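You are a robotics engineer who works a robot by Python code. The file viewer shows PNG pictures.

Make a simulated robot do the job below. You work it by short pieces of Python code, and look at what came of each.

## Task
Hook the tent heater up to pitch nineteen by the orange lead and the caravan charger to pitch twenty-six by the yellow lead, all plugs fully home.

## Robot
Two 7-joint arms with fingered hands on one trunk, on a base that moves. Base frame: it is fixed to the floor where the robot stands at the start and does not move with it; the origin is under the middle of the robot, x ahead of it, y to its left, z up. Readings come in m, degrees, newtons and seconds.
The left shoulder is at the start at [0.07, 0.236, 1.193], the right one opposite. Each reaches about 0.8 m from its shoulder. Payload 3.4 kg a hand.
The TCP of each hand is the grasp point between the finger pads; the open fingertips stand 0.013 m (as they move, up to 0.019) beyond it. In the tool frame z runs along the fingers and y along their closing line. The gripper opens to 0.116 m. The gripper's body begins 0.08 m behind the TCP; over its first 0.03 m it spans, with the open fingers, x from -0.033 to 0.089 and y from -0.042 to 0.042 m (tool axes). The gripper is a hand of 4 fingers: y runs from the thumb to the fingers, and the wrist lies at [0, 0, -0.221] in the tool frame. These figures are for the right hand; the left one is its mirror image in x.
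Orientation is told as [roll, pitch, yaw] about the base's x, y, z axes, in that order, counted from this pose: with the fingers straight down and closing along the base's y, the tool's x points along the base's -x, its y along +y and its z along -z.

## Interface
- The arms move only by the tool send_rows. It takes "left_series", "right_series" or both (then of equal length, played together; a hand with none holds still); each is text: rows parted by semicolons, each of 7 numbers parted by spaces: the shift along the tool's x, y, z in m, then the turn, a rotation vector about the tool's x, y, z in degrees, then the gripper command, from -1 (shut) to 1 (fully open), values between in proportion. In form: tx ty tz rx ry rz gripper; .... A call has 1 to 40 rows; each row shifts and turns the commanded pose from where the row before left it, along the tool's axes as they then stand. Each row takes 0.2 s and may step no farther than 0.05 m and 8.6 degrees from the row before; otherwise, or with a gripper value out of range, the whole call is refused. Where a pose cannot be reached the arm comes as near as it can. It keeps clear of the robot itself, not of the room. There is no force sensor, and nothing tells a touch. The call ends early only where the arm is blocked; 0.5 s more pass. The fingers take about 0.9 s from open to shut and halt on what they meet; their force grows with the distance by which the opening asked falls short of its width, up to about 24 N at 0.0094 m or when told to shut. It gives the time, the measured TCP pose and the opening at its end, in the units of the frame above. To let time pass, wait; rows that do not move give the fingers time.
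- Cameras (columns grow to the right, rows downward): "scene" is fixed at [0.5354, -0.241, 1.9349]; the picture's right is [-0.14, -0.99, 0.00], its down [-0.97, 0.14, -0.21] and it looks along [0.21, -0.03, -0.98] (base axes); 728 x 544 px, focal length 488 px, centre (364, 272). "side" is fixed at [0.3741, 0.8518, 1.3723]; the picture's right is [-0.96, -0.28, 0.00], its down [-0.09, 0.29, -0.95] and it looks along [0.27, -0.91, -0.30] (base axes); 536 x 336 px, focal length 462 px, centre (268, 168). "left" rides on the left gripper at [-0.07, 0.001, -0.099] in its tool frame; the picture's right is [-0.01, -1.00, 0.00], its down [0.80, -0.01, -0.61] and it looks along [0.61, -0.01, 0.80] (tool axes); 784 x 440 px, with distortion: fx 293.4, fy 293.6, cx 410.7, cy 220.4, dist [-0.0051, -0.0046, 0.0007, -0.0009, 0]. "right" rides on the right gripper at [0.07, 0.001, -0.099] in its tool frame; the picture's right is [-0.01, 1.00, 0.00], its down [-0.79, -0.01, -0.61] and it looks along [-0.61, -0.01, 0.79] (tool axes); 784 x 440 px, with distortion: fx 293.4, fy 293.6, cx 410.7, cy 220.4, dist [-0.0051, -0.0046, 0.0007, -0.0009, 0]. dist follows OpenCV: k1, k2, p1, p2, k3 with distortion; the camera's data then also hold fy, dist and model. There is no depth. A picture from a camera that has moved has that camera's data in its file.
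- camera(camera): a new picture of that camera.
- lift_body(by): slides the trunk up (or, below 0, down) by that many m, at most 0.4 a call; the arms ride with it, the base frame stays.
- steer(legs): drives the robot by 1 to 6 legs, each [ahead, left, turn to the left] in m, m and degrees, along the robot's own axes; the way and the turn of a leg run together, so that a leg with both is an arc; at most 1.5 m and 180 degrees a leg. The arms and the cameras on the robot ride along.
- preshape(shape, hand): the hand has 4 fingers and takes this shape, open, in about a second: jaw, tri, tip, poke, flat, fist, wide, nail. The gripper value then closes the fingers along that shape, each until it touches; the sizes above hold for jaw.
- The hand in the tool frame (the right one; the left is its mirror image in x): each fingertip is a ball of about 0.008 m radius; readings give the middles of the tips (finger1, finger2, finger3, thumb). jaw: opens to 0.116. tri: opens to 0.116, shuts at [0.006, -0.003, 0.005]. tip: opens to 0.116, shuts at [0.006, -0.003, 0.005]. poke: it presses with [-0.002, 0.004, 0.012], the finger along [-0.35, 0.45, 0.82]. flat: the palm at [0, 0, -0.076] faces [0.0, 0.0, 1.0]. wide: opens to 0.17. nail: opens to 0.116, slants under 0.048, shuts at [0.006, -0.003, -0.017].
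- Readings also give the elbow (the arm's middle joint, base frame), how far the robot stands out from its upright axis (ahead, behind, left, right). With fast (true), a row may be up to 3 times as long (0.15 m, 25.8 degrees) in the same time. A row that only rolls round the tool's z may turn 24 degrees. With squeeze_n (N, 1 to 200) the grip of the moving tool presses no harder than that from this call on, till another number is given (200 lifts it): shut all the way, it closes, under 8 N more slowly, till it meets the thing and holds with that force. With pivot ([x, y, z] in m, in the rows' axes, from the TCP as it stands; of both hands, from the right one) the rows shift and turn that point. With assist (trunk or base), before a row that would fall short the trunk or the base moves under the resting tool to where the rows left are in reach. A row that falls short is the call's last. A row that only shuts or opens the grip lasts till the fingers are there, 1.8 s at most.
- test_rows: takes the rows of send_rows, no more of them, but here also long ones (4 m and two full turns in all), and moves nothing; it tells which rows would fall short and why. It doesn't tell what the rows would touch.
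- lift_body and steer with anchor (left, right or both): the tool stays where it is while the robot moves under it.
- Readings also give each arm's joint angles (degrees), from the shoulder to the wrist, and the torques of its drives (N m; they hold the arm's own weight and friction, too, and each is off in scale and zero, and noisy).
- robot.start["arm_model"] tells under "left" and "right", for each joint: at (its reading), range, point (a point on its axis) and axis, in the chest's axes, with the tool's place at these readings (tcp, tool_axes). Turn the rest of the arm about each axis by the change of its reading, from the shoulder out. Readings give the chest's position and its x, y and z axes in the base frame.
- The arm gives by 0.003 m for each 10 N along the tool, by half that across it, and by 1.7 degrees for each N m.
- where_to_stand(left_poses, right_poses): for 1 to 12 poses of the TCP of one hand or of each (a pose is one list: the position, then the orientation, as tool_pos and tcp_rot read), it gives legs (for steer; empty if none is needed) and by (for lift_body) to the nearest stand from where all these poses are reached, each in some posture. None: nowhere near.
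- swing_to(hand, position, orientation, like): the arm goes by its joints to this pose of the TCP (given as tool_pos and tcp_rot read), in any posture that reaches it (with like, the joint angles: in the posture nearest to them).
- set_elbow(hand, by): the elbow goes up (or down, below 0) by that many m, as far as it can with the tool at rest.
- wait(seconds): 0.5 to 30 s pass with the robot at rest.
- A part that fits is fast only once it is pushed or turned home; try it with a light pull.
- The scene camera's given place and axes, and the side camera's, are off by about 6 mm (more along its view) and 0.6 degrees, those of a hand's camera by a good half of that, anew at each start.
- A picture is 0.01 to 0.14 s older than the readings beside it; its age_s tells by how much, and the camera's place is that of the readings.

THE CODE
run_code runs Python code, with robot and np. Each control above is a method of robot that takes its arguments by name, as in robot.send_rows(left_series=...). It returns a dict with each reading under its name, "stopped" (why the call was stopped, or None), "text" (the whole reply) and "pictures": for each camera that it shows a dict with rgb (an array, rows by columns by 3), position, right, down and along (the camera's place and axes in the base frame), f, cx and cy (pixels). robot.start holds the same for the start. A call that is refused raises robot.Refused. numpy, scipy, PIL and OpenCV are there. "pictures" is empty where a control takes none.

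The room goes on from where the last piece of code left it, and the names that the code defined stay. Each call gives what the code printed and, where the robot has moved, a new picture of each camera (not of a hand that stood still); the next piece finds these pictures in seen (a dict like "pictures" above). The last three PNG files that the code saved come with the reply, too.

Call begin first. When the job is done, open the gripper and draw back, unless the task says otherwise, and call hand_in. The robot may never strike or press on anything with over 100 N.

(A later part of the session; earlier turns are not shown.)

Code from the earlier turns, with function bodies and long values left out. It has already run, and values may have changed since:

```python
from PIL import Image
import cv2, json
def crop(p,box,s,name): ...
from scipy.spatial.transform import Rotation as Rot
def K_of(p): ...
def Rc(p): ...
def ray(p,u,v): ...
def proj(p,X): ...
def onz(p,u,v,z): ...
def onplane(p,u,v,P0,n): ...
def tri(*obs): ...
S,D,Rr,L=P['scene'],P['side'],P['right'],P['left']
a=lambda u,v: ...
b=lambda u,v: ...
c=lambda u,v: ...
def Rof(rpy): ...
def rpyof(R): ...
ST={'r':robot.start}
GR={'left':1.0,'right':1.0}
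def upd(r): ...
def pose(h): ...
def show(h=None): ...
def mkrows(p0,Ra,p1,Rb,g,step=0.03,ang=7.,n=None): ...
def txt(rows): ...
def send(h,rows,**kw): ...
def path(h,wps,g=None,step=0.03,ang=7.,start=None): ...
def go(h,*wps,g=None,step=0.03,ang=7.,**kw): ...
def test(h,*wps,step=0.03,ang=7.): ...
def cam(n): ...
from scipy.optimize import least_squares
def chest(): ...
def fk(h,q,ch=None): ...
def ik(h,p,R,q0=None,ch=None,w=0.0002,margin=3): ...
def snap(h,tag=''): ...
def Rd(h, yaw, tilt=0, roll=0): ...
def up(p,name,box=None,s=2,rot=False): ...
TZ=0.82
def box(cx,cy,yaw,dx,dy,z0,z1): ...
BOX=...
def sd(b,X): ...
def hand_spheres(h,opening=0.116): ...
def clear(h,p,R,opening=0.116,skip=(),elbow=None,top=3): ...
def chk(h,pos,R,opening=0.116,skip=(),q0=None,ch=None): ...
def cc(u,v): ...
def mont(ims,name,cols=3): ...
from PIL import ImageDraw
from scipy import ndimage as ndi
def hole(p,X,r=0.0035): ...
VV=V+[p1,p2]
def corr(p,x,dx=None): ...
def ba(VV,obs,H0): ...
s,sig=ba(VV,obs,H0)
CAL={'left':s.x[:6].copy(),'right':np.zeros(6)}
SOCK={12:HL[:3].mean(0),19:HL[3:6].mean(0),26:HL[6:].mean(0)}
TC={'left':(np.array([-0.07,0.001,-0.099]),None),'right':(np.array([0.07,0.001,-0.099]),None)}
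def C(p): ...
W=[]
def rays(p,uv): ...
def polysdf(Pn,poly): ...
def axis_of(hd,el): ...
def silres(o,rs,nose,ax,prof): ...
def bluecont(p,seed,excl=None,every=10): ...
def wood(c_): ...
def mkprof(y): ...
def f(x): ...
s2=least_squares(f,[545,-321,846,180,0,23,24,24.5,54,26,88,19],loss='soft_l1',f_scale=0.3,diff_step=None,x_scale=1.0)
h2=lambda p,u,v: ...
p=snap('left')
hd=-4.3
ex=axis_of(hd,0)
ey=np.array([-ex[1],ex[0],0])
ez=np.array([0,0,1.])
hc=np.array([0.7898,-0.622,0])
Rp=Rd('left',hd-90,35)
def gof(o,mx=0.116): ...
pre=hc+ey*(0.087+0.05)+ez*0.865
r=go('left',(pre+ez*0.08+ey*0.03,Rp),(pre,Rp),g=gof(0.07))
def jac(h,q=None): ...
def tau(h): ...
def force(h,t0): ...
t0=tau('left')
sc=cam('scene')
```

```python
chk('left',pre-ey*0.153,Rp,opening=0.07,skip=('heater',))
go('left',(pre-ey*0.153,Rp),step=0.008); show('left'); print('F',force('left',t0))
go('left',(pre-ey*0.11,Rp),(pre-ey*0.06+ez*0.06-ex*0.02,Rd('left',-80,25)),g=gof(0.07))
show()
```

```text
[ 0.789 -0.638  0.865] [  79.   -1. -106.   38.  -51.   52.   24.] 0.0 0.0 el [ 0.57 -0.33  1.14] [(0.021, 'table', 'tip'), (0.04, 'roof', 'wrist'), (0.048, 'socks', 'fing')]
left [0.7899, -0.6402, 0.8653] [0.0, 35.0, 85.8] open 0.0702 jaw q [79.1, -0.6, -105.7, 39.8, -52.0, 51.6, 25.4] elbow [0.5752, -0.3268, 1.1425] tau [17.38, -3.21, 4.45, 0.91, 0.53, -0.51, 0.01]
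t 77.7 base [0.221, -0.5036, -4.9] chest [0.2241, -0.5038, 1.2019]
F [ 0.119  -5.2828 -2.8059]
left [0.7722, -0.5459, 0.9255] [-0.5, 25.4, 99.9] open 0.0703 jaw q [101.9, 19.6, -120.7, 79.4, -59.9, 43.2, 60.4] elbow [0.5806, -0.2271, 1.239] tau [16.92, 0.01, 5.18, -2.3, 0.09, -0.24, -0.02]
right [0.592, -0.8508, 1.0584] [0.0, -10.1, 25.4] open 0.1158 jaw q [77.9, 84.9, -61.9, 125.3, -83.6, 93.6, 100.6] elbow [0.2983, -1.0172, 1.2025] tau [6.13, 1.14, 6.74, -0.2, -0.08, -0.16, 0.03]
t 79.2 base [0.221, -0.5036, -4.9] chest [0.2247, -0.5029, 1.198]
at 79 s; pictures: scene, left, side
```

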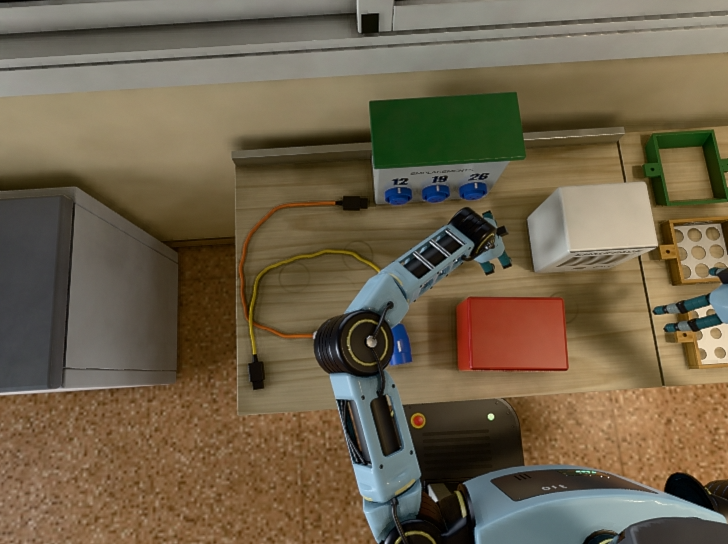

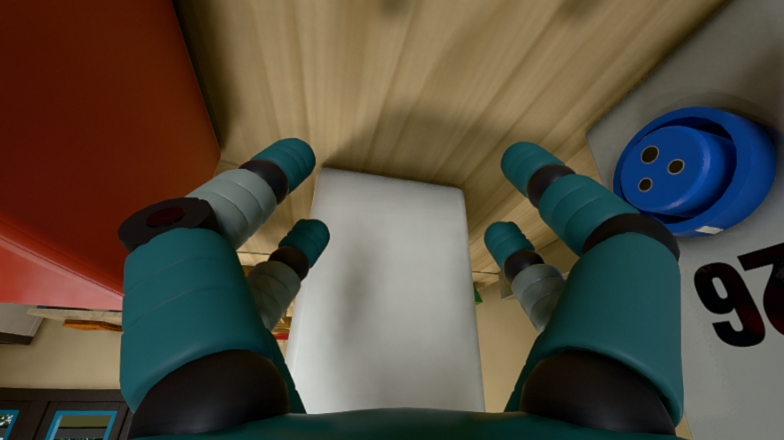

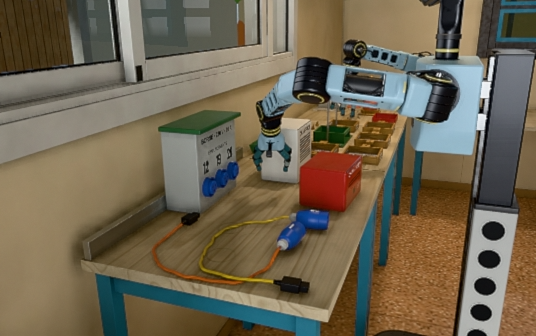

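```python
hc1=hc-ey*0.133; BOX['heater']=box(hc1[0],hc1[1],-4.3,0.133,0.174,TZ,1.015)
SH=-4.03; sx=axis_of(SH,0); sy=np.array([-sx[1],sx[0],0])
dxs=s.x[33:].reshape(-1,6); CV=[corr(p,CAL['left'],dxs[i]) for i,p in enumerate(VV)]
def rel(X,k=19): d=X-SOCK[k]; return np.array([d@sx,d@sy,d[2]])
print('1 bottom-left',rel(tri((CV[1],*cc(572,292)),(CV[2],*cc(720,214)),(CV[3],*cc(666,317)))[0]))
print('2 bottom-right',rel(tri((CV[1],*cc(324,296)),(CV[2],*cc(477,223)),(CV[3],*cc(434,319)))[0]))
print('pillar corner',rel(tri((CV[1],*cc(130,718)),(CV[2],*cc(216,743)),(CV[3],*cc(275,622)))[0]))
def circ(c_,ax,r,n=72):
    u=np.cross(ax,[0,0,1.]);u/=np.linalg.norm(u);v=np.cross(u,ax);t=np.linspace(0,2*np.pi,n+1); return c_+r*(np.outer(np.cos(t),u)+np.outer(np.sin(t),v))
def over(p,lines,center,half=(70,55),s=5,rot=True,gain=1.0):
    cu,cv_=center if len(center)==2 else proj(p,center); b_=(int(cu-half[0]),int(cv_-half[1]),int(cu+half[0]),int(cv_+half[1]))
    im=Image.fromarray(np.clip(p['rgb']*float(gain),0,255).astype(np.uint8)).crop(b_); im=im.resize((int(im.width*s),int(im.height*s)),Image.BICUBIC); d=ImageDraw.Draw(im)
    cols=[(255,255,0),(255,0,0),(0,255,0),(255,0,255),(0,255,255),(255,128,0)]
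    for k,Ln in enumerate(lines):
        uv=(np.atleast_2d(proj(p,Ln))+0.5-np.array(b_[:2]))*s-0.5
        if len(uv)>8:
            for q_ in uv: d.ellipse((q_[0]-0.7,q_[1]-0.7,q_[0]+0.7,q_[1]+0.7),fill=cols[k%6])
        else: d.line([tuple(q_) for q_ in uv],fill=cols[k%6])
    return im.rotate(180) if rot else im
c0=SOCK[19]
Ls=[circ(c0+sx*0.001,sx,0.0205),circ(c0+sx*0.008,sx,0.0255),circ(c0+sx*0.008,sx,0.031),circ(c0+sx*0.025,sx,0.031)]
mont([over(CV[i],Ls,c0,gain=1.8) for i in (1,3,6,7)],'a.png',2)
```

```text
1 bottom-left [0.0244 0.0121 0.0439]
2 bottom-right [0.0247 0.0682 0.0435]
pillar corner [ 0.0247  0.1335 -0.0718]
at 79 s; pictures: a.png
```

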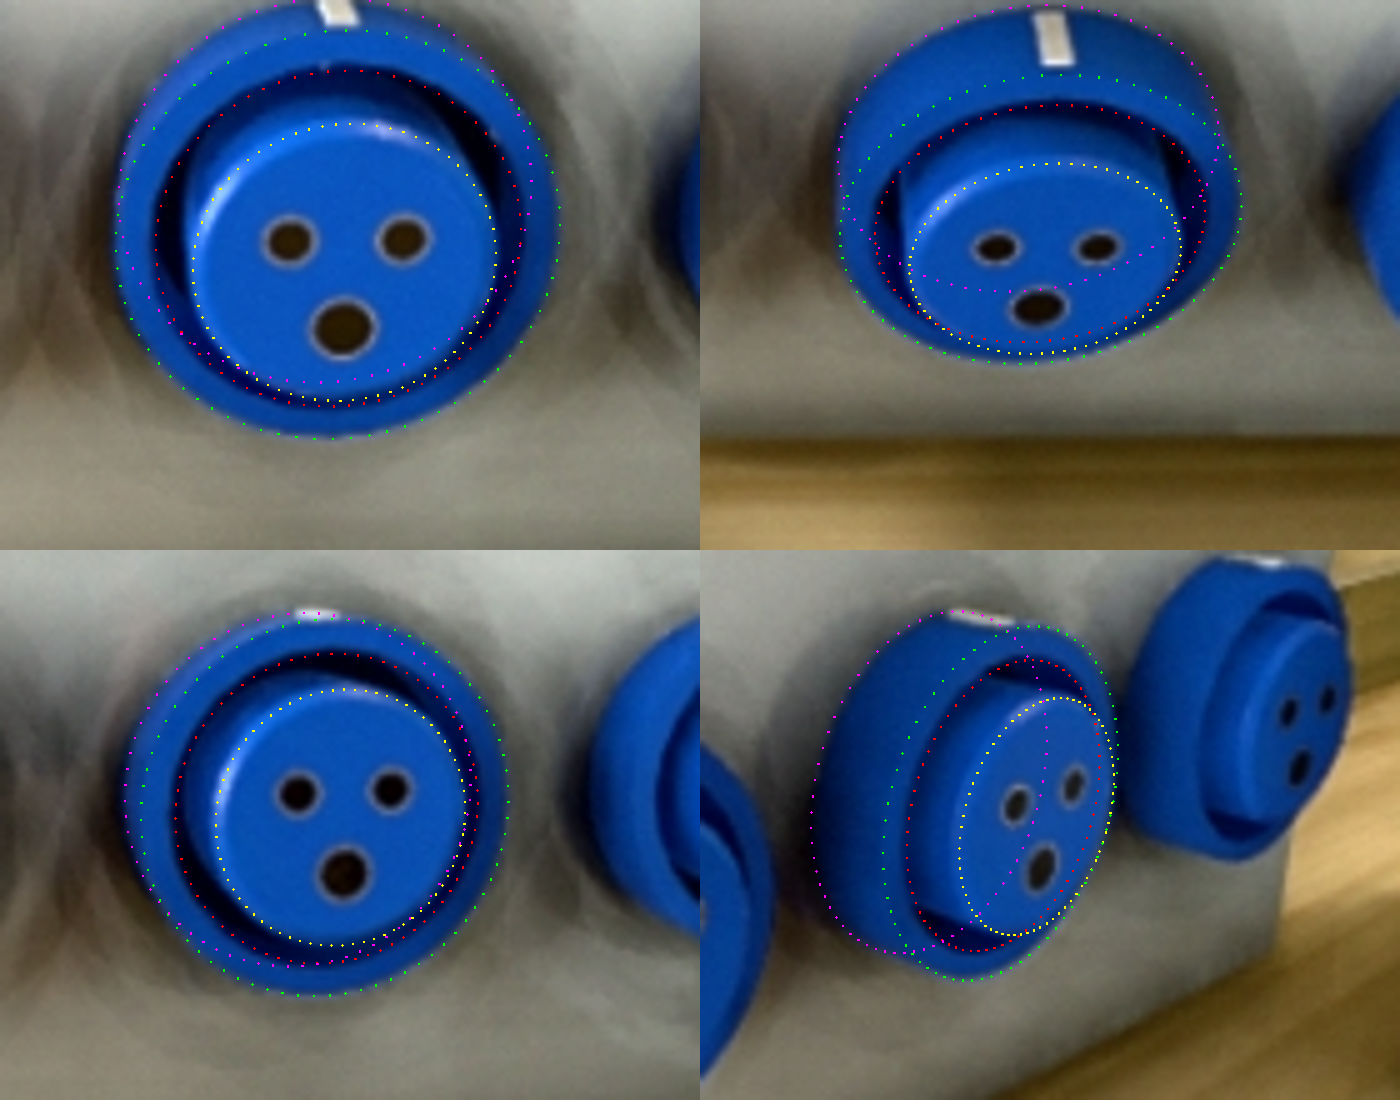

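```python
BOX['pillar']=box(*(SOCK[19]+sx*(0.0245+0.055))[:2],SH,0.11,0.268,TZ,1.07)
BOX['roof']=box(*(SOCK[19]+sx*(0.0245+0.055))[:2],SH,0.146,0.288,1.066,1.082)
BOX['socks']=box(*(SOCK[19]+sx*0.017)[:2],SH,0.017,0.232,0.863,0.925)
_hs=hand_spheres
def hand_spheres(h,opening=0.116):
    s_=-1 if h=='left' else 1
    return _hs(h,opening)+[(-s_*0.048,0,-0.13,0.016,'block')]
q=None
for pos,yaw,tilt in [((0.70,-0.40,0.98),-120,15),((0.61,-0.32,0.92),-178.8,20),((0.608,-0.32,0.85),-178.8,20),((0.64,-0.33,0.97),-140,20),((0.70,-0.36,0.98),-70,20),((0.78,-0.50,0.93),-4,20),((0.862,-0.533,0.899),-4,20)]:
    q=chk('left',pos,Rd('left',yaw,tilt),opening=0.08,q0=q)
_=test('left',*[(pos,Rd('left',yaw,tilt)) for pos,yaw,tilt in [((0.70,-0.40,0.98),-120,15),((0.61,-0.32,0.92),-178.8,20),((0.608,-0.32,0.85),-178.8,20)]])
```

```text
[ 0.7  -0.4   0.98] [ 112.   41. -120.   97.  -60.   68.   19.] 0.0 0.0 el [ 0.53 -0.13  1.27] [(0.077, 'charger', 'tip'), (0.141, 'table', 'tip'), (0.142, 'roof', 'cam')]
[ 0.61 -0.32  0.92] [ 108.   51. -124.  109.  -68.   79.  -35.] 0.0 0.0 el [ 0.52 -0.09  1.24] [(0.08, 'table', 'tip'), (0.082, 'charger', 'fing'), (0.174, 'roof', 'wrist')]
[ 0.608 -0.32   0.85 ] [  99.   47. -127.  104.  -72.   70.  -36.] 0.0 0.0 el [ 0.53 -0.11  1.21] [(0.01, 'table', 'tip'), (0.082, 'charger', 'fing'), (0.171, 'roof', 'wrist')]
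[ 0.64 -0.33  0.97] [ 114.   57. -122.  108.  -60.   76.   -4.] 0.0 0.0 el [ 0.49 -0.07  1.25] [(0.09, 'charger', 'tip'), (0.13, 'table', 'tip'), (0.177, 'roof', 'cam')]
[ 0.7  -0.36  0.98] [ 120.   58. -127.  114.  -73.   55.   72.] 0.0 0.0 el [ 0.48 -0.07  1.27] [(0.08, 'charger', 'tip'), (0.14, 'table', 'tip'), (0.162, 'roof', 'fing')]
[ 0.78 -0.5   0.93] [ 110.   13. -127.   88.  -88.   54.  165.] 0.0 0.0 el [ 0.57 -0.26  1.28] [(0.036, 'charger', 'cam'), (0.09, 'table', 'tip'), (0.098, 'socks', 'tip')]
[ 0.862 -0.533  0.899] [  94.   -1. -122.   50.  -82.   56.  144.] 0.0 0.0 el [ 0.58 -0.32  1.2 ] [(0.014, 'socks', 'tip'), (0.03, 'pillar', 'tip'), (0.033, 'roof', 'block')]
18 rows: every row is in reach
left fingertips at the last pose, as now bent (base frame): [[0.625, -0.275, 0.84], [0.589, -0.276, 0.853], [0.591, -0.362, 0.853], [0.626, -0.361, 0.839]]
at 79 s; pictures: scene, side
```

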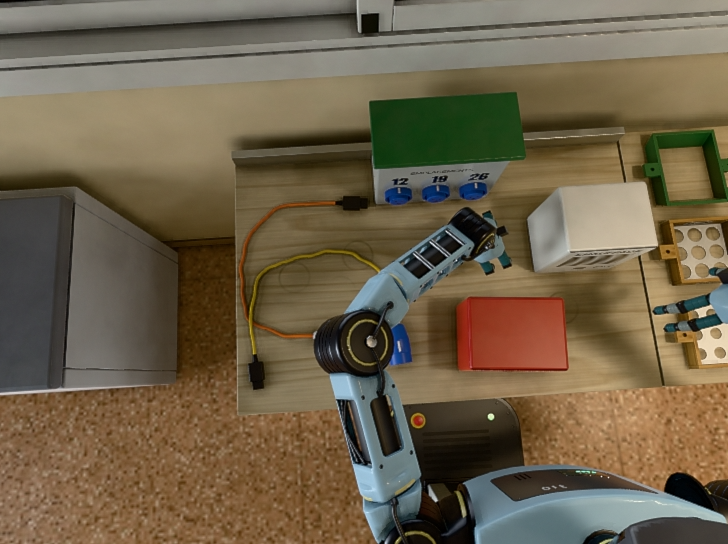

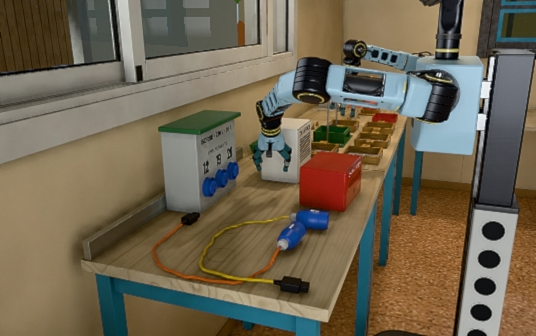

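```python
def fuse(p):
    # average the camera's reading with the tool's reading
    h=p['hand']; o,Rm_=TC[h]
    if Rm_ is None: return p
    tp,tR=p['tool']; q=dict(p); q['position']=0.5*(p['position']+tp+tR@o)
    R=Rot.from_matrix([tR@Rm_,Rc(p)]).mean().as_matrix(); q['right'],q['down'],q['along']=R.T; return q
def C(p,dx=None): return corr(fuse(p),CAL[p['hand']],dx)
def look(h,pos,R,g=None,via=()):
    go(h,*via,(pos,R),g=g); upd(robot.wait(seconds=0.5)); return snap(h)
W.append(look('left',(0.60,-0.335,0.90),Rd('left',-125,30),g=1,via=[((0.70,-0.40,0.98),Rd('left',-110,20))]))
W.append(look('left',(0.60,-0.32,0.92),Rd('left',-235,15),via=[((0.61,-0.32,0.93),Rd('left',-180,20))]))
W.append(look('left',(0.615,-0.32,0.90),Rd('left',-178.8,20),g=gof(0.075)))
show('left')
mont([Image.fromarray(p['rgb']) for p in W[3:]],'a.png',2)
```

```text
left [0.6165, -0.3205, 0.8993] [0.1, 20.4, 1.1] open 0.0749 jaw q [100.9, 50.4, -120.4, 106.0, -71.5, 78.2, -35.9] elbow [0.5186, -0.0923, 1.2267] tau [13.08, -0.81, 5.16, -0.55, 0.16, 0.14, -0.01]
t 89.6 base [0.221, -0.5036, -4.9] chest [0.2252, -0.5026, 1.2035]
at 90 s; pictures: scene, left, side, a.png
```

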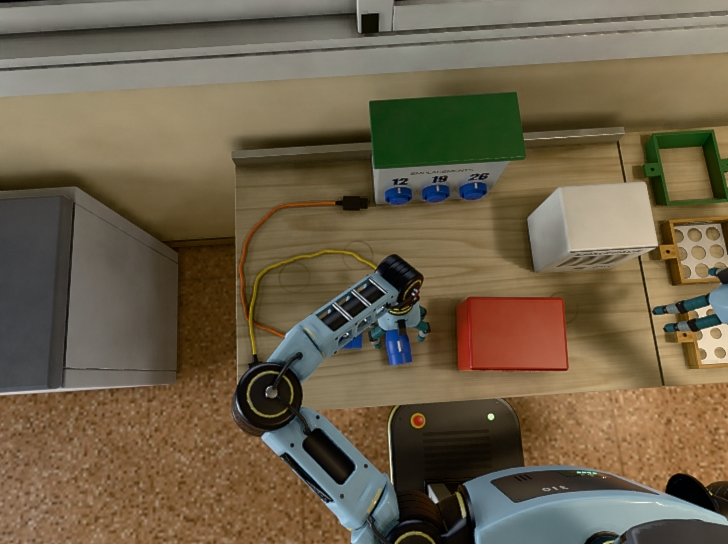

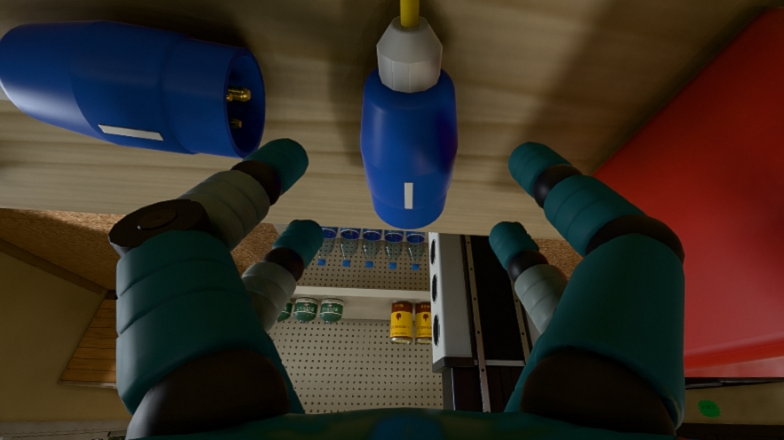

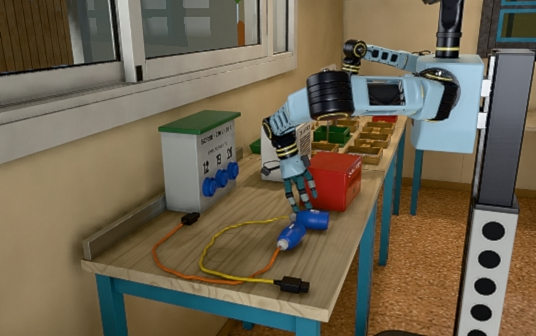

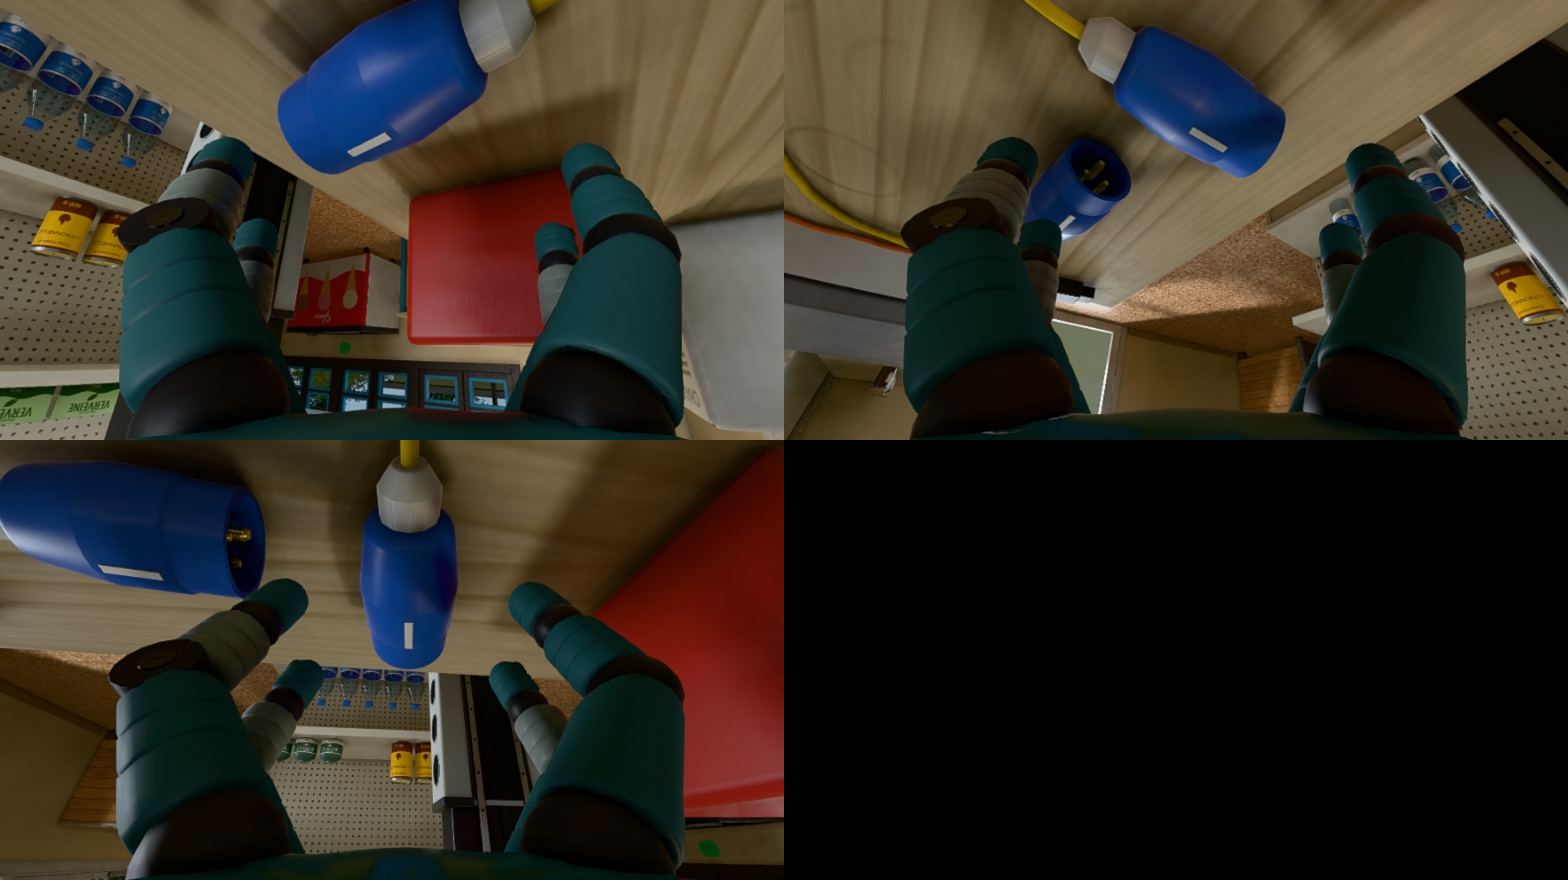

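```python
def markcont(p,seed,n=24):
    im=p['rgb'].astype(np.float32); U_=4; u0,v0=int(seed[0])-45,int(seed[1])-45
    u0=max(u0,0);v0=max(v0,0)
    sub=cv2.resize(im[v0:v0+90,u0:u0+90,:2].mean(2),None,fx=U_,fy=U_,interpolation=cv2.INTER_LINEAR)
    su,sv=int((seed[0]-u0+0.5)*U_),int((seed[1]-v0+0.5)*U_); w=sub[sv-10:sv+10,su-10:su+10]; k=np.unravel_index(w.argmax(),w.shape); sv,su=sv-10+k[0],su-10+k[1]
    hi=sub[sv,su]; lab,_=ndi.label(sub>0.7*hi); m=lab==lab[sv,su]; ring=ndi.binary_dilation(m,iterations=14)&~ndi.binary_dilation(m,iterations=9)
    hi=np.median(sub[ndi.binary_erosion(m,iterations=2)]); lo=np.median(sub[ring]); lab,_=ndi.label(sub>(hi+lo)/2); m=lab==lab[sv,su]
    cs,_=cv2.findContours(m.astype(np.uint8),cv2.RETR_EXTERNAL,cv2.CHAIN_APPROX_NONE); c_=max(cs,key=len)[:,0,:].astype(float)
    c_=c_[np.linspace(0,len(c_)-1,n*2).astype(int)]
    return (c_+0.5)/U_-0.5+[u0,v0]
def pframe(hd,el,roll):
    ax=axis_of(hd,el); lf=np.cross([0,0,1.],ax); lf/=np.linalg.norm(lf); upv=np.cross(ax,lf); return np.c_[ax,lf,upv]@Rot.from_euler('x',roll,degrees=True).as_matrix()
def markpts(nose,F,mk):
    s0,s1,w,r=mk; return np.array([nose+F@np.array([-s_,y_,r]) for s_,y_ in ((s0,-w),(s0,w),(s1,w),(s1,-w))])
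def markres(p,cont,nose,F,mk): return polysdf(cont,proj(p,markpts(nose,F,mk)))
x0=s2.x; nose0=x0[:3]/1000; ax0=axis_of(x0[3],x0[4])
def getcont(p,nose,ax,prof,every=10,thr=1.8,gl=True):
    seed=proj(p,nose-ax*0.062); c_=bluecont(p,seed,every=every)
    c_=c_[(c_[:,2]>c_[:,4]*1.1)&(c_[:,1]>4)&(c_[:,0]>4)][:,:2]
    rs=rays(p,c_); d=silres(p['position'],rs,nose,ax,prof)*1000
    g=silres(p['position'],rs,nose,ax,[(0.086,0.0135),(0.102,0.0135),(0.110,0.008)])*1000
    return c_[(abs(d)<thr)&(g>1.5)]
cw=[C(p) for p in W]
cons=[getcont(p,nose0,ax0,mkprof(x0[5:]/1000),every=16,thr=2.5) for p in cw]; print([len(c_) for c_ in cons])
mcs=[markcont(p,proj(p,[0.5905,-0.3205,0.870]),n=12) for p in cw]
def f(x):
    res=[];nose=x[:3]/1000;F=pframe(*x[3:6]);prof=mkprof(x[6:13]/1000);mk=x[13:17]/1000; dc=np.r_[x[17:20]/1000,np.radians(x[20:23])]
    for i,p in enumerate(W):
        d=x[23+6*i:29+6*i]; q_=corr(fuse(p),CAL['left']+dc,np.r_[d[:3]/1000,np.radians(d[3:])])
        res+=[silres(q_['position'],rays(q_,cons[i]),nose,F[:,0],prof)*1000/0.25,markres(q_,mcs[i],nose,F,mk)/0.4,d[:3]/0.6,d[3:]/0.08]
    res+=[x[17:20]/1.0,x[20:23]/0.15]
    return np.concatenate(res)
import time; t_=time.time()
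s3=least_squares(f,np.r_[x0[:5],0,x0[5:],26,48.5,2,26,np.zeros(6+6*len(W))]+1e-3,loss='soft_l1',max_nfev=15,diff_step=None,x_scale=1.0)
print(time.time()-t_,s3.x[:6],'prof',s3.x[6:13],'mark',s3.x[13:17],'dcam',s3.x[17:23],np.sqrt(np.mean(s3.fun**2))); print(s3.x[23:].reshape(-1,6).round(2))
print(np.sqrt(np.diag(np.linalg.inv(s3.jac.T@s3.jac)))[:23])
```

```text
[80, 96, 94, 98, 92, 83]
47.916757583618164 [ 552.2606 -321.6338  844.9438  181.7245    0.1256   -0.1361] prof [24.5736 22.995  25.8493 52.06   25.9588 83.3664 20.0373] mark [25.8371 48.1109  2.1661 26.3202] dcam [ 0.0057  0.2613 -0.6525 -0.1068 -0.1061 -0.2264] 0.569569160224269
[[ 0.05 -0.05 -0.26 -0.05 -0.04  0.02]
 [ 0.32 -0.06 -0.12  0.02 -0.    0.03]
 [-0.5  -0.4   0.09 -0.02  0.03 -0.01]
 [-0.41  0.88  0.73  0.08  0.01 -0.01]
 [-0.01 -0.24 -0.71  0.01 -0.   -0.04]
 [ 0.53  0.17  0.27 -0.04  0.01  0.02]]
[0.3674 0.3276 1.1457 0.1826 0.08   0.0823 0.0953 0.1759 0.108  0.3788 0.1069 0.3393 0.093  0.1642 0.2346 0.0264 0.1168 0.4204 0.7867 0.8701 0.0985
 0.135  0.1356]
at 90 s; pictures: none, as the robot has not moved
```

```python
CAL['left']=CAL['left']+np.r_[s3.x[17:20]/1000,np.radians(s3.x[20:23])]; print(CAL['left'])
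PROF=mkprof(s3.x[6:13]/1000); MK=s3.x[13:17]/1000; TZ=0.819
def T(p):
    # the picture with its camera given in the tool frame
    o,Rm_=TC[p['hand']]; q=dict(p); q['position']=o.copy(); q['right'],q['down'],q['along']=Rm_.T; return corr(q,CAL[p['hand']])
def fitplug(q,nose,F,thr=2.5,mark=True,extra=None,verbose=True):
    for it in range(2):
        c_=getcont(q,nose,F[:,0],PROF,every=12,thr=thr if it==0 else 0.8) if extra is None else extra(q,nose,F,thr if it==0 else 0.8)
        rs=rays(q,c_); mc=markcont(q,proj(q,markpts(nose,F,MK).mean(0)),n=12)
        def f(x):
            n_=nose+x[:3]/1000; F_=F@Rot.from_rotvec(np.radians(x[3:])).as_matrix()
            return np.r_[silres(q['position'],rs,n_,F_[:,0],PROF)*1000/0.25,markres(q,mc,n_,F_,MK)/0.4]
        so=least_squares(f,np.zeros(6)+1e-3,loss='soft_l1',max_nfev=20)
        nose=nose+so.x[:3]/1000; F=F@Rot.from_rotvec(np.radians(so.x[3:])).as_matrix()
    if verbose: print('fit n',len(c_),'rms',np.sqrt(np.mean(so.fun**2)).round(2),'sig',np.sqrt(np.diag(np.linalg.inv(so.jac.T@so.jac))).round(2))
    return nose,F,c_
def relmove(h,t,Rrel=np.eye(3),g=None,step=0.02,ang=6.,**kw):
    return send(h,mkrows(np.zeros(3),np.eye(3),np.array(t,float),Rrel,GR[h] if g is None else g,step,ang),**kw)
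def pluglines(nose,F): return [circ2(nose-F[:,0]*s_,F,r_) for s_,r_ in (PROF[0],PROF[2],PROF[3],PROF[4])]+[markpts(nose,F,MK)[[0,1,2,3,0]]]
def circ2(c_,F,r,n=60): t=np.linspace(0,2*np.pi,n+1); return c_+r*(np.outer(np.cos(t),F[:,1])+np.outer(np.sin(t),F[:,2]))
Yn=s3.x[:3]/1000; YF=pframe(*s3.x[3:6])
Rg=Rd('left',181.72,20); pg=Yn-YF[:,0]*0.052-Rg[:,2]*0.005
print(pg)
go('left',(pg+ez*0.02,Rg),(pg,Rg),g=gof(0.075),step=0.015); upd(robot.wait(seconds=0.5)); show('left')
p=snap('left'); tp,tR=pose('left'); n_t,F_t,c_=fitplug(T(p),tR.T@(Yn-tp),tR.T@YF)
print('want',Rg.T@(Yn-pg),'got',n_t,'rot',np.degrees(Rot.from_matrix((Rg.T@YF).T@F_t).as_rotvec()))
over(T(p),pluglines(n_t,F_t),(410,220),half=(200,160),s=3,gain=1.5).save('a.png')
```

```text
[ 0.0002  0.0001  0.004  -0.0009  0.0084 -0.0073]
[ 0.6059 -0.32    0.8495]
left [0.6062, -0.3204, 0.8495] [0.0, 19.7, 1.5] open 0.0749 jaw q [95.5, 49.2, -122.8, 105.1, -75.8, 71.8, -35.1] elbow [0.5241, -0.0992, 1.2086] tau [12.53, -0.4, 4.92, -0.31, 0.13, 0.13, 0.01]
t 91.7 base [0.221, -0.5036, -4.9] chest [0.2236, -0.5036, 1.2017]
fit n 115 rms 0.72 sig [0.13 0.07 0.11 0.13 0.11 0.07]
want [ 0.0489 -0.      0.0227] got [ 0.05   -0.0009  0.0221] rot [ 0.1233 -0.4296  0.0413]
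at 92 s; pictures: scene, left, side, a.png
```

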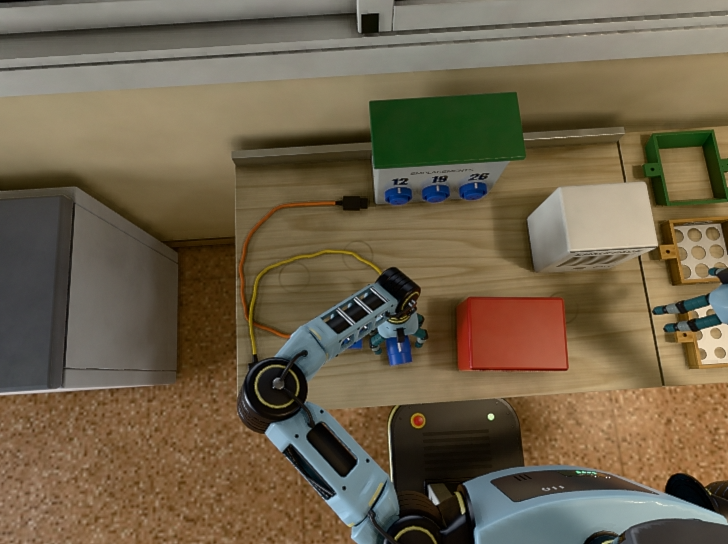

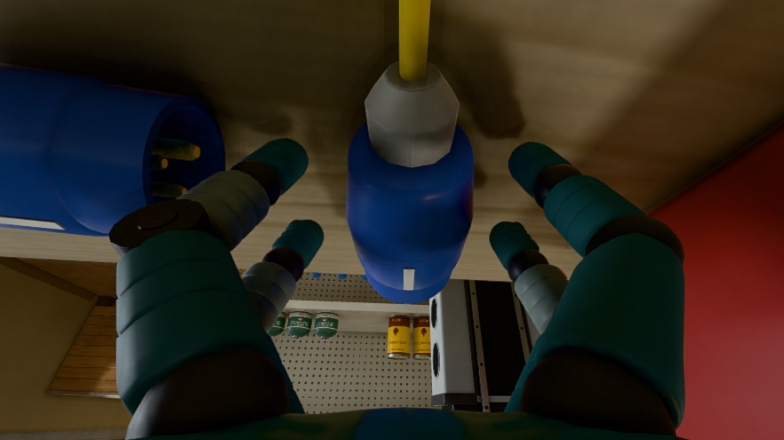

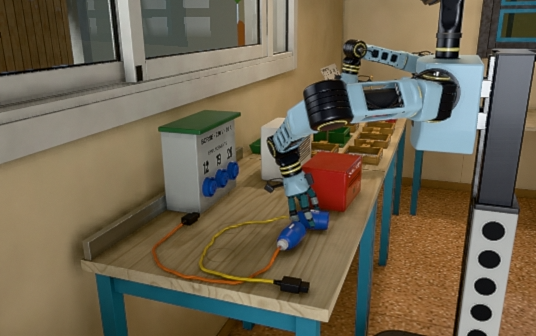

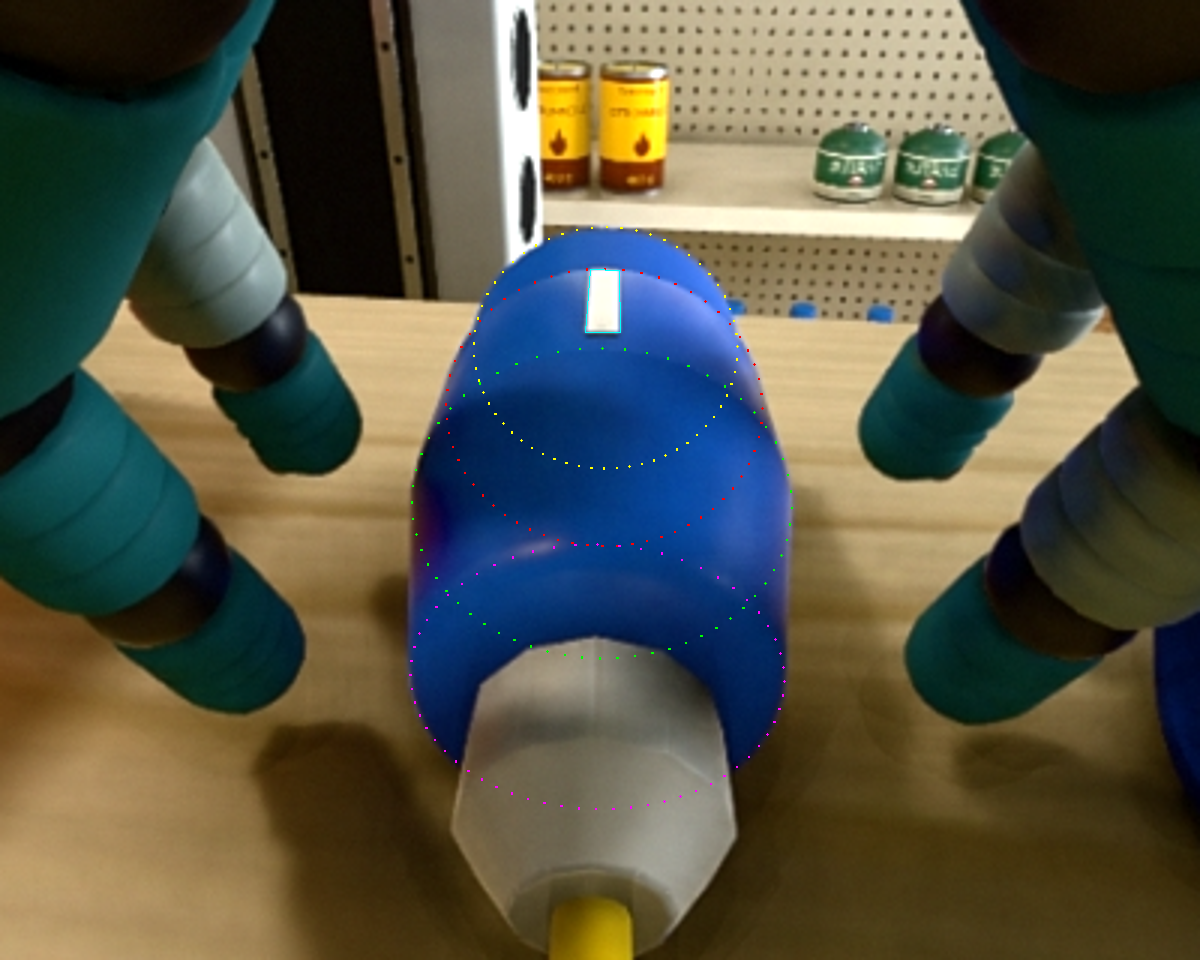

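```python
relmove('left',[0.001,-0.0009,-0.0003])
send('left',[[0]*6+[gof(0.056)]]); r=send('left',[[0]*6+[-1]]); upd(robot.wait(seconds=0.5)); show('left'); print(ST['r']['left_fingertips'])
p=snap('left'); n_t,F_t,c_=fitplug(T(p),n_t-np.array([0.001,-0.0009,-0.0003]),F_t)
print('got',n_t,'rot',np.degrees(Rot.from_matrix((Rg.T@YF).T@F_t).as_rotvec()))
over(T(p),pluglines(n_t,F_t),(410,220),half=(200,160),s=3,gain=1.5).save('a.png')
```

```text
left [0.6046, -0.3201, 0.8498] [0.0, 19.8, 1.5] open 0.0415 jaw q [95.6, 49.3, -122.8, 105.4, -75.9, 71.8, -34.8] elbow [0.5221, -0.0995, 1.2089] tau [13.16, -0.34, 4.94, 0.0, 0.17, 0.14, 0.02]
t 95.7 base [0.221, -0.5036, -4.9] chest [0.2237, -0.5036, 1.2017]
[[-0.0191, 0.0277, 0.0036], [0.0189, 0.0308, 0.0045], [0.0197, -0.0299, 0.0034], [-0.0189, -0.0258, 0.0041]]
fit n 75 rms 0.87 sig [0.17 0.07 0.13 0.15 0.12 0.09]
got [0.0487 0.0004 0.0225] rot [ 0.3875 -0.001   0.4215]
at 96 s; pictures: scene, left, side, a.png
```

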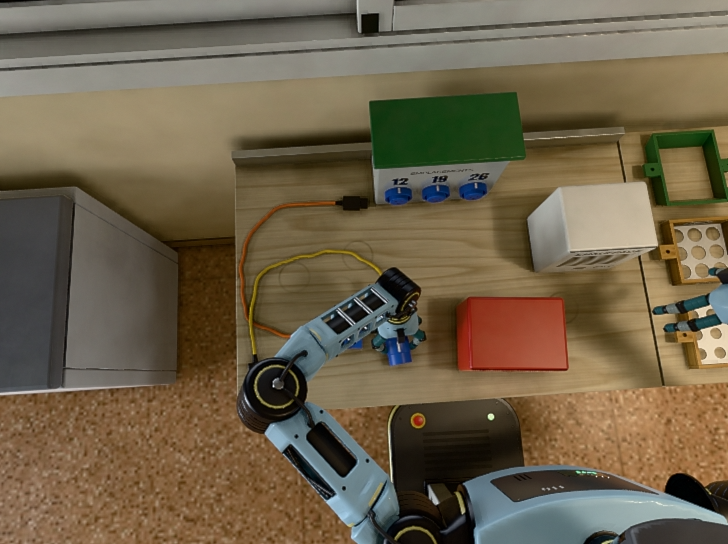

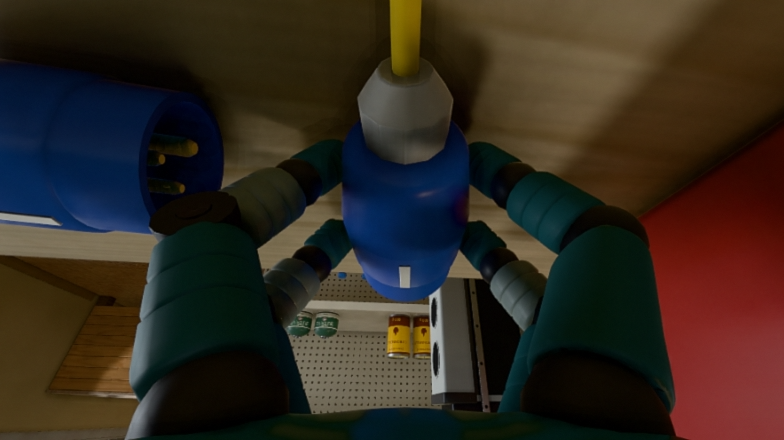

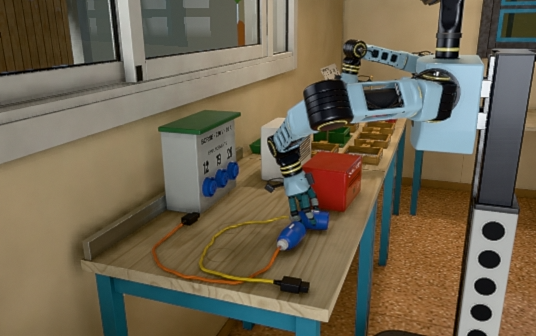

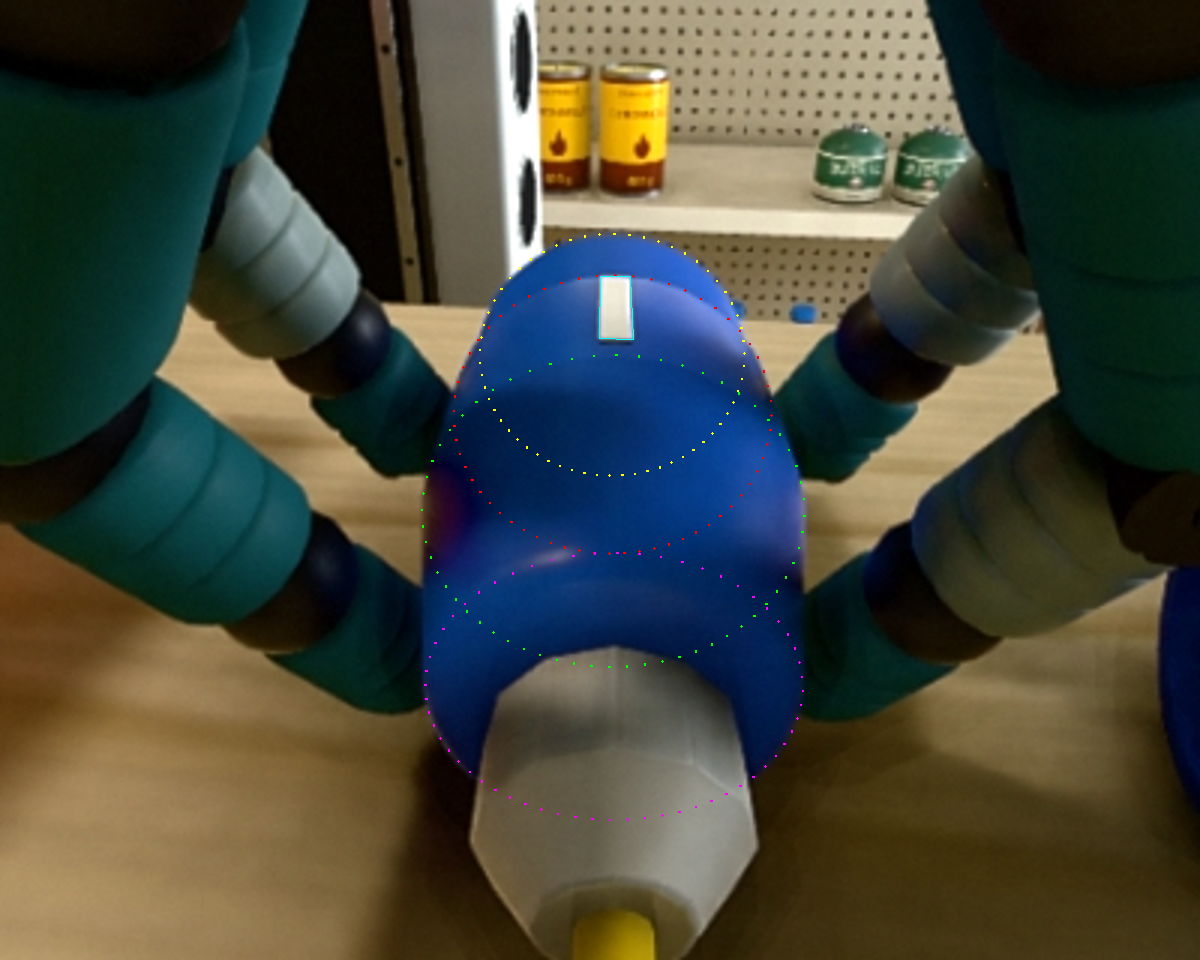

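```python
wps=[((0.605,-0.32,0.92),Rd('left',-178.3,20)),((0.68,-0.34,0.95),Rd('left',-100,20)),((0.76,-0.40,0.95),Rd('left',-30,20))]
q=None
for pos,R in wps: q=chk('left',pos,R,opening=0.05,q0=q)
go('left',*wps,step=0.02,ang=6); show('left')
```

```text
[ 0.605 -0.32   0.92 ] [ 104.   53. -119.  110.  -71.   80.  -34.] 0.0 0.0 el [ 0.51 -0.09  1.23] [(0.08, 'table', 'tip'), (0.095, 'charger', 'fing'), (0.179, 'roof', 'wrist')]
[ 0.68 -0.34  0.95] [ 109.   60. -120.  108.  -68.   62.   33.] 0.0 0.0 el [ 0.48 -0.06  1.24] [(0.109, 'charger', 'tip'), (0.11, 'table', 'tip'), (0.179, 'roof', 'wrist')]
[ 0.76 -0.4   0.95] [ 108.   43. -119.  105.  -94.   54.  128.] 0.0 0.0 el [ 0.53 -0.12  1.25] [(0.072, 'charger', 'fing'), (0.11, 'table', 'tip'), (0.115, 'socks', 'tip')]
left [0.7604, -0.4003, 0.9495] [-0.2, 20.3, 150.0] open 0.0416 jaw q [111.4, 42.3, -123.8, 106.4, -93.4, 51.3, 129.5] elbow [0.534, -0.1223, 1.2679] tau [15.35, -0.96, 5.77, -1.52, -0.18, -0.24, 0.03]
t 102.3 base [0.221, -0.5036, -4.9] chest [0.2245, -0.5031, 1.203]
at 102 s; pictures: scene, left, side
```

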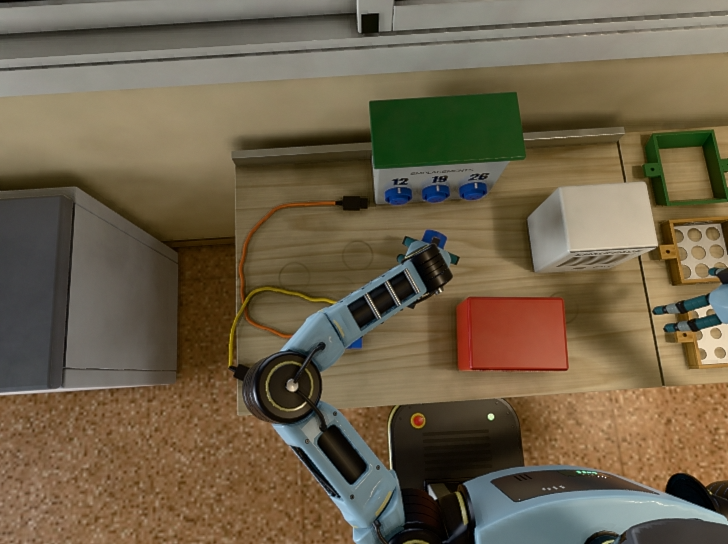

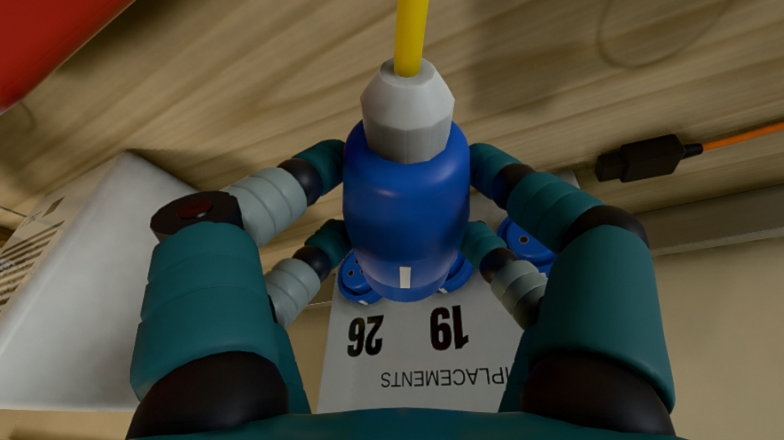

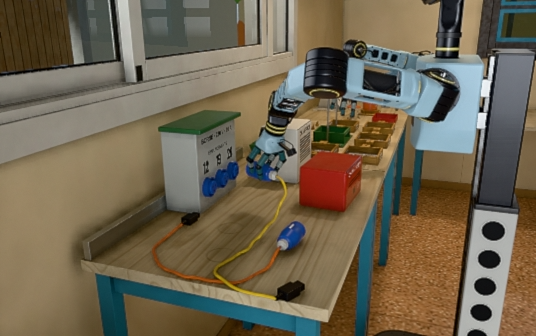

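```python
FS=np.c_[sx,sy,ez]
def toolfor(nose_w,F_w,n_t,F_t): R=F_w@F_t.T; return nose_w-R@n_t,R
pos,R=toolfor(SOCK[26]-sx*0.04-ez*0.012,FS,n_t,F_t); chk('left',pos,R,opening=0.05)
pos1,_=toolfor(SOCK[26]-sx*0.04+sy*0.05+ez*0.02,FS,n_t,F_t)
go('left',(pos1,R),(pos,R),step=0.015,ang=5); upd(robot.wait(seconds=0.5)); show('left')
p=snap('left'); 
tp,tR=pose('left')
over(C(p),[circ(SOCK[26]+sx*0.001,sx,0.0205),circ(SOCK[26]+sx*0.0085,sx,0.026),circ(SOCK[26]+sx*0.0085,sx,0.031)]+pluglines(tp+tR@n_t,tR@F_t),(410,260),half=(200,140),s=3,gain=1.5).save('a.png')
```

```text
[ 0.802 -0.528  0.886] [  97.    8. -121.   73.  -94.   55.  161.] 0.0 0.0 el [ 0.59 -0.28  1.22] [(0.018, 'charger', 'cam'), (0.046, 'table', 'tip'), (0.073, 'socks', 'tip')]
left [0.8034, -0.5281, 0.8854] [0.3, 19.5, 175.6] open 0.0416 jaw q [97.8, 8.2, -121.4, 74.6, -93.6, 55.0, 161.1] elbow [0.5844, -0.2822, 1.2234] tau [18.07, 0.58, 5.11, -2.15, -0.18, -0.09, 0.05]
t 105.6 base [0.221, -0.5036, -4.9] chest [0.2245, -0.5027, 1.2025]
at 106 s; pictures: scene, left, side, a.png
```

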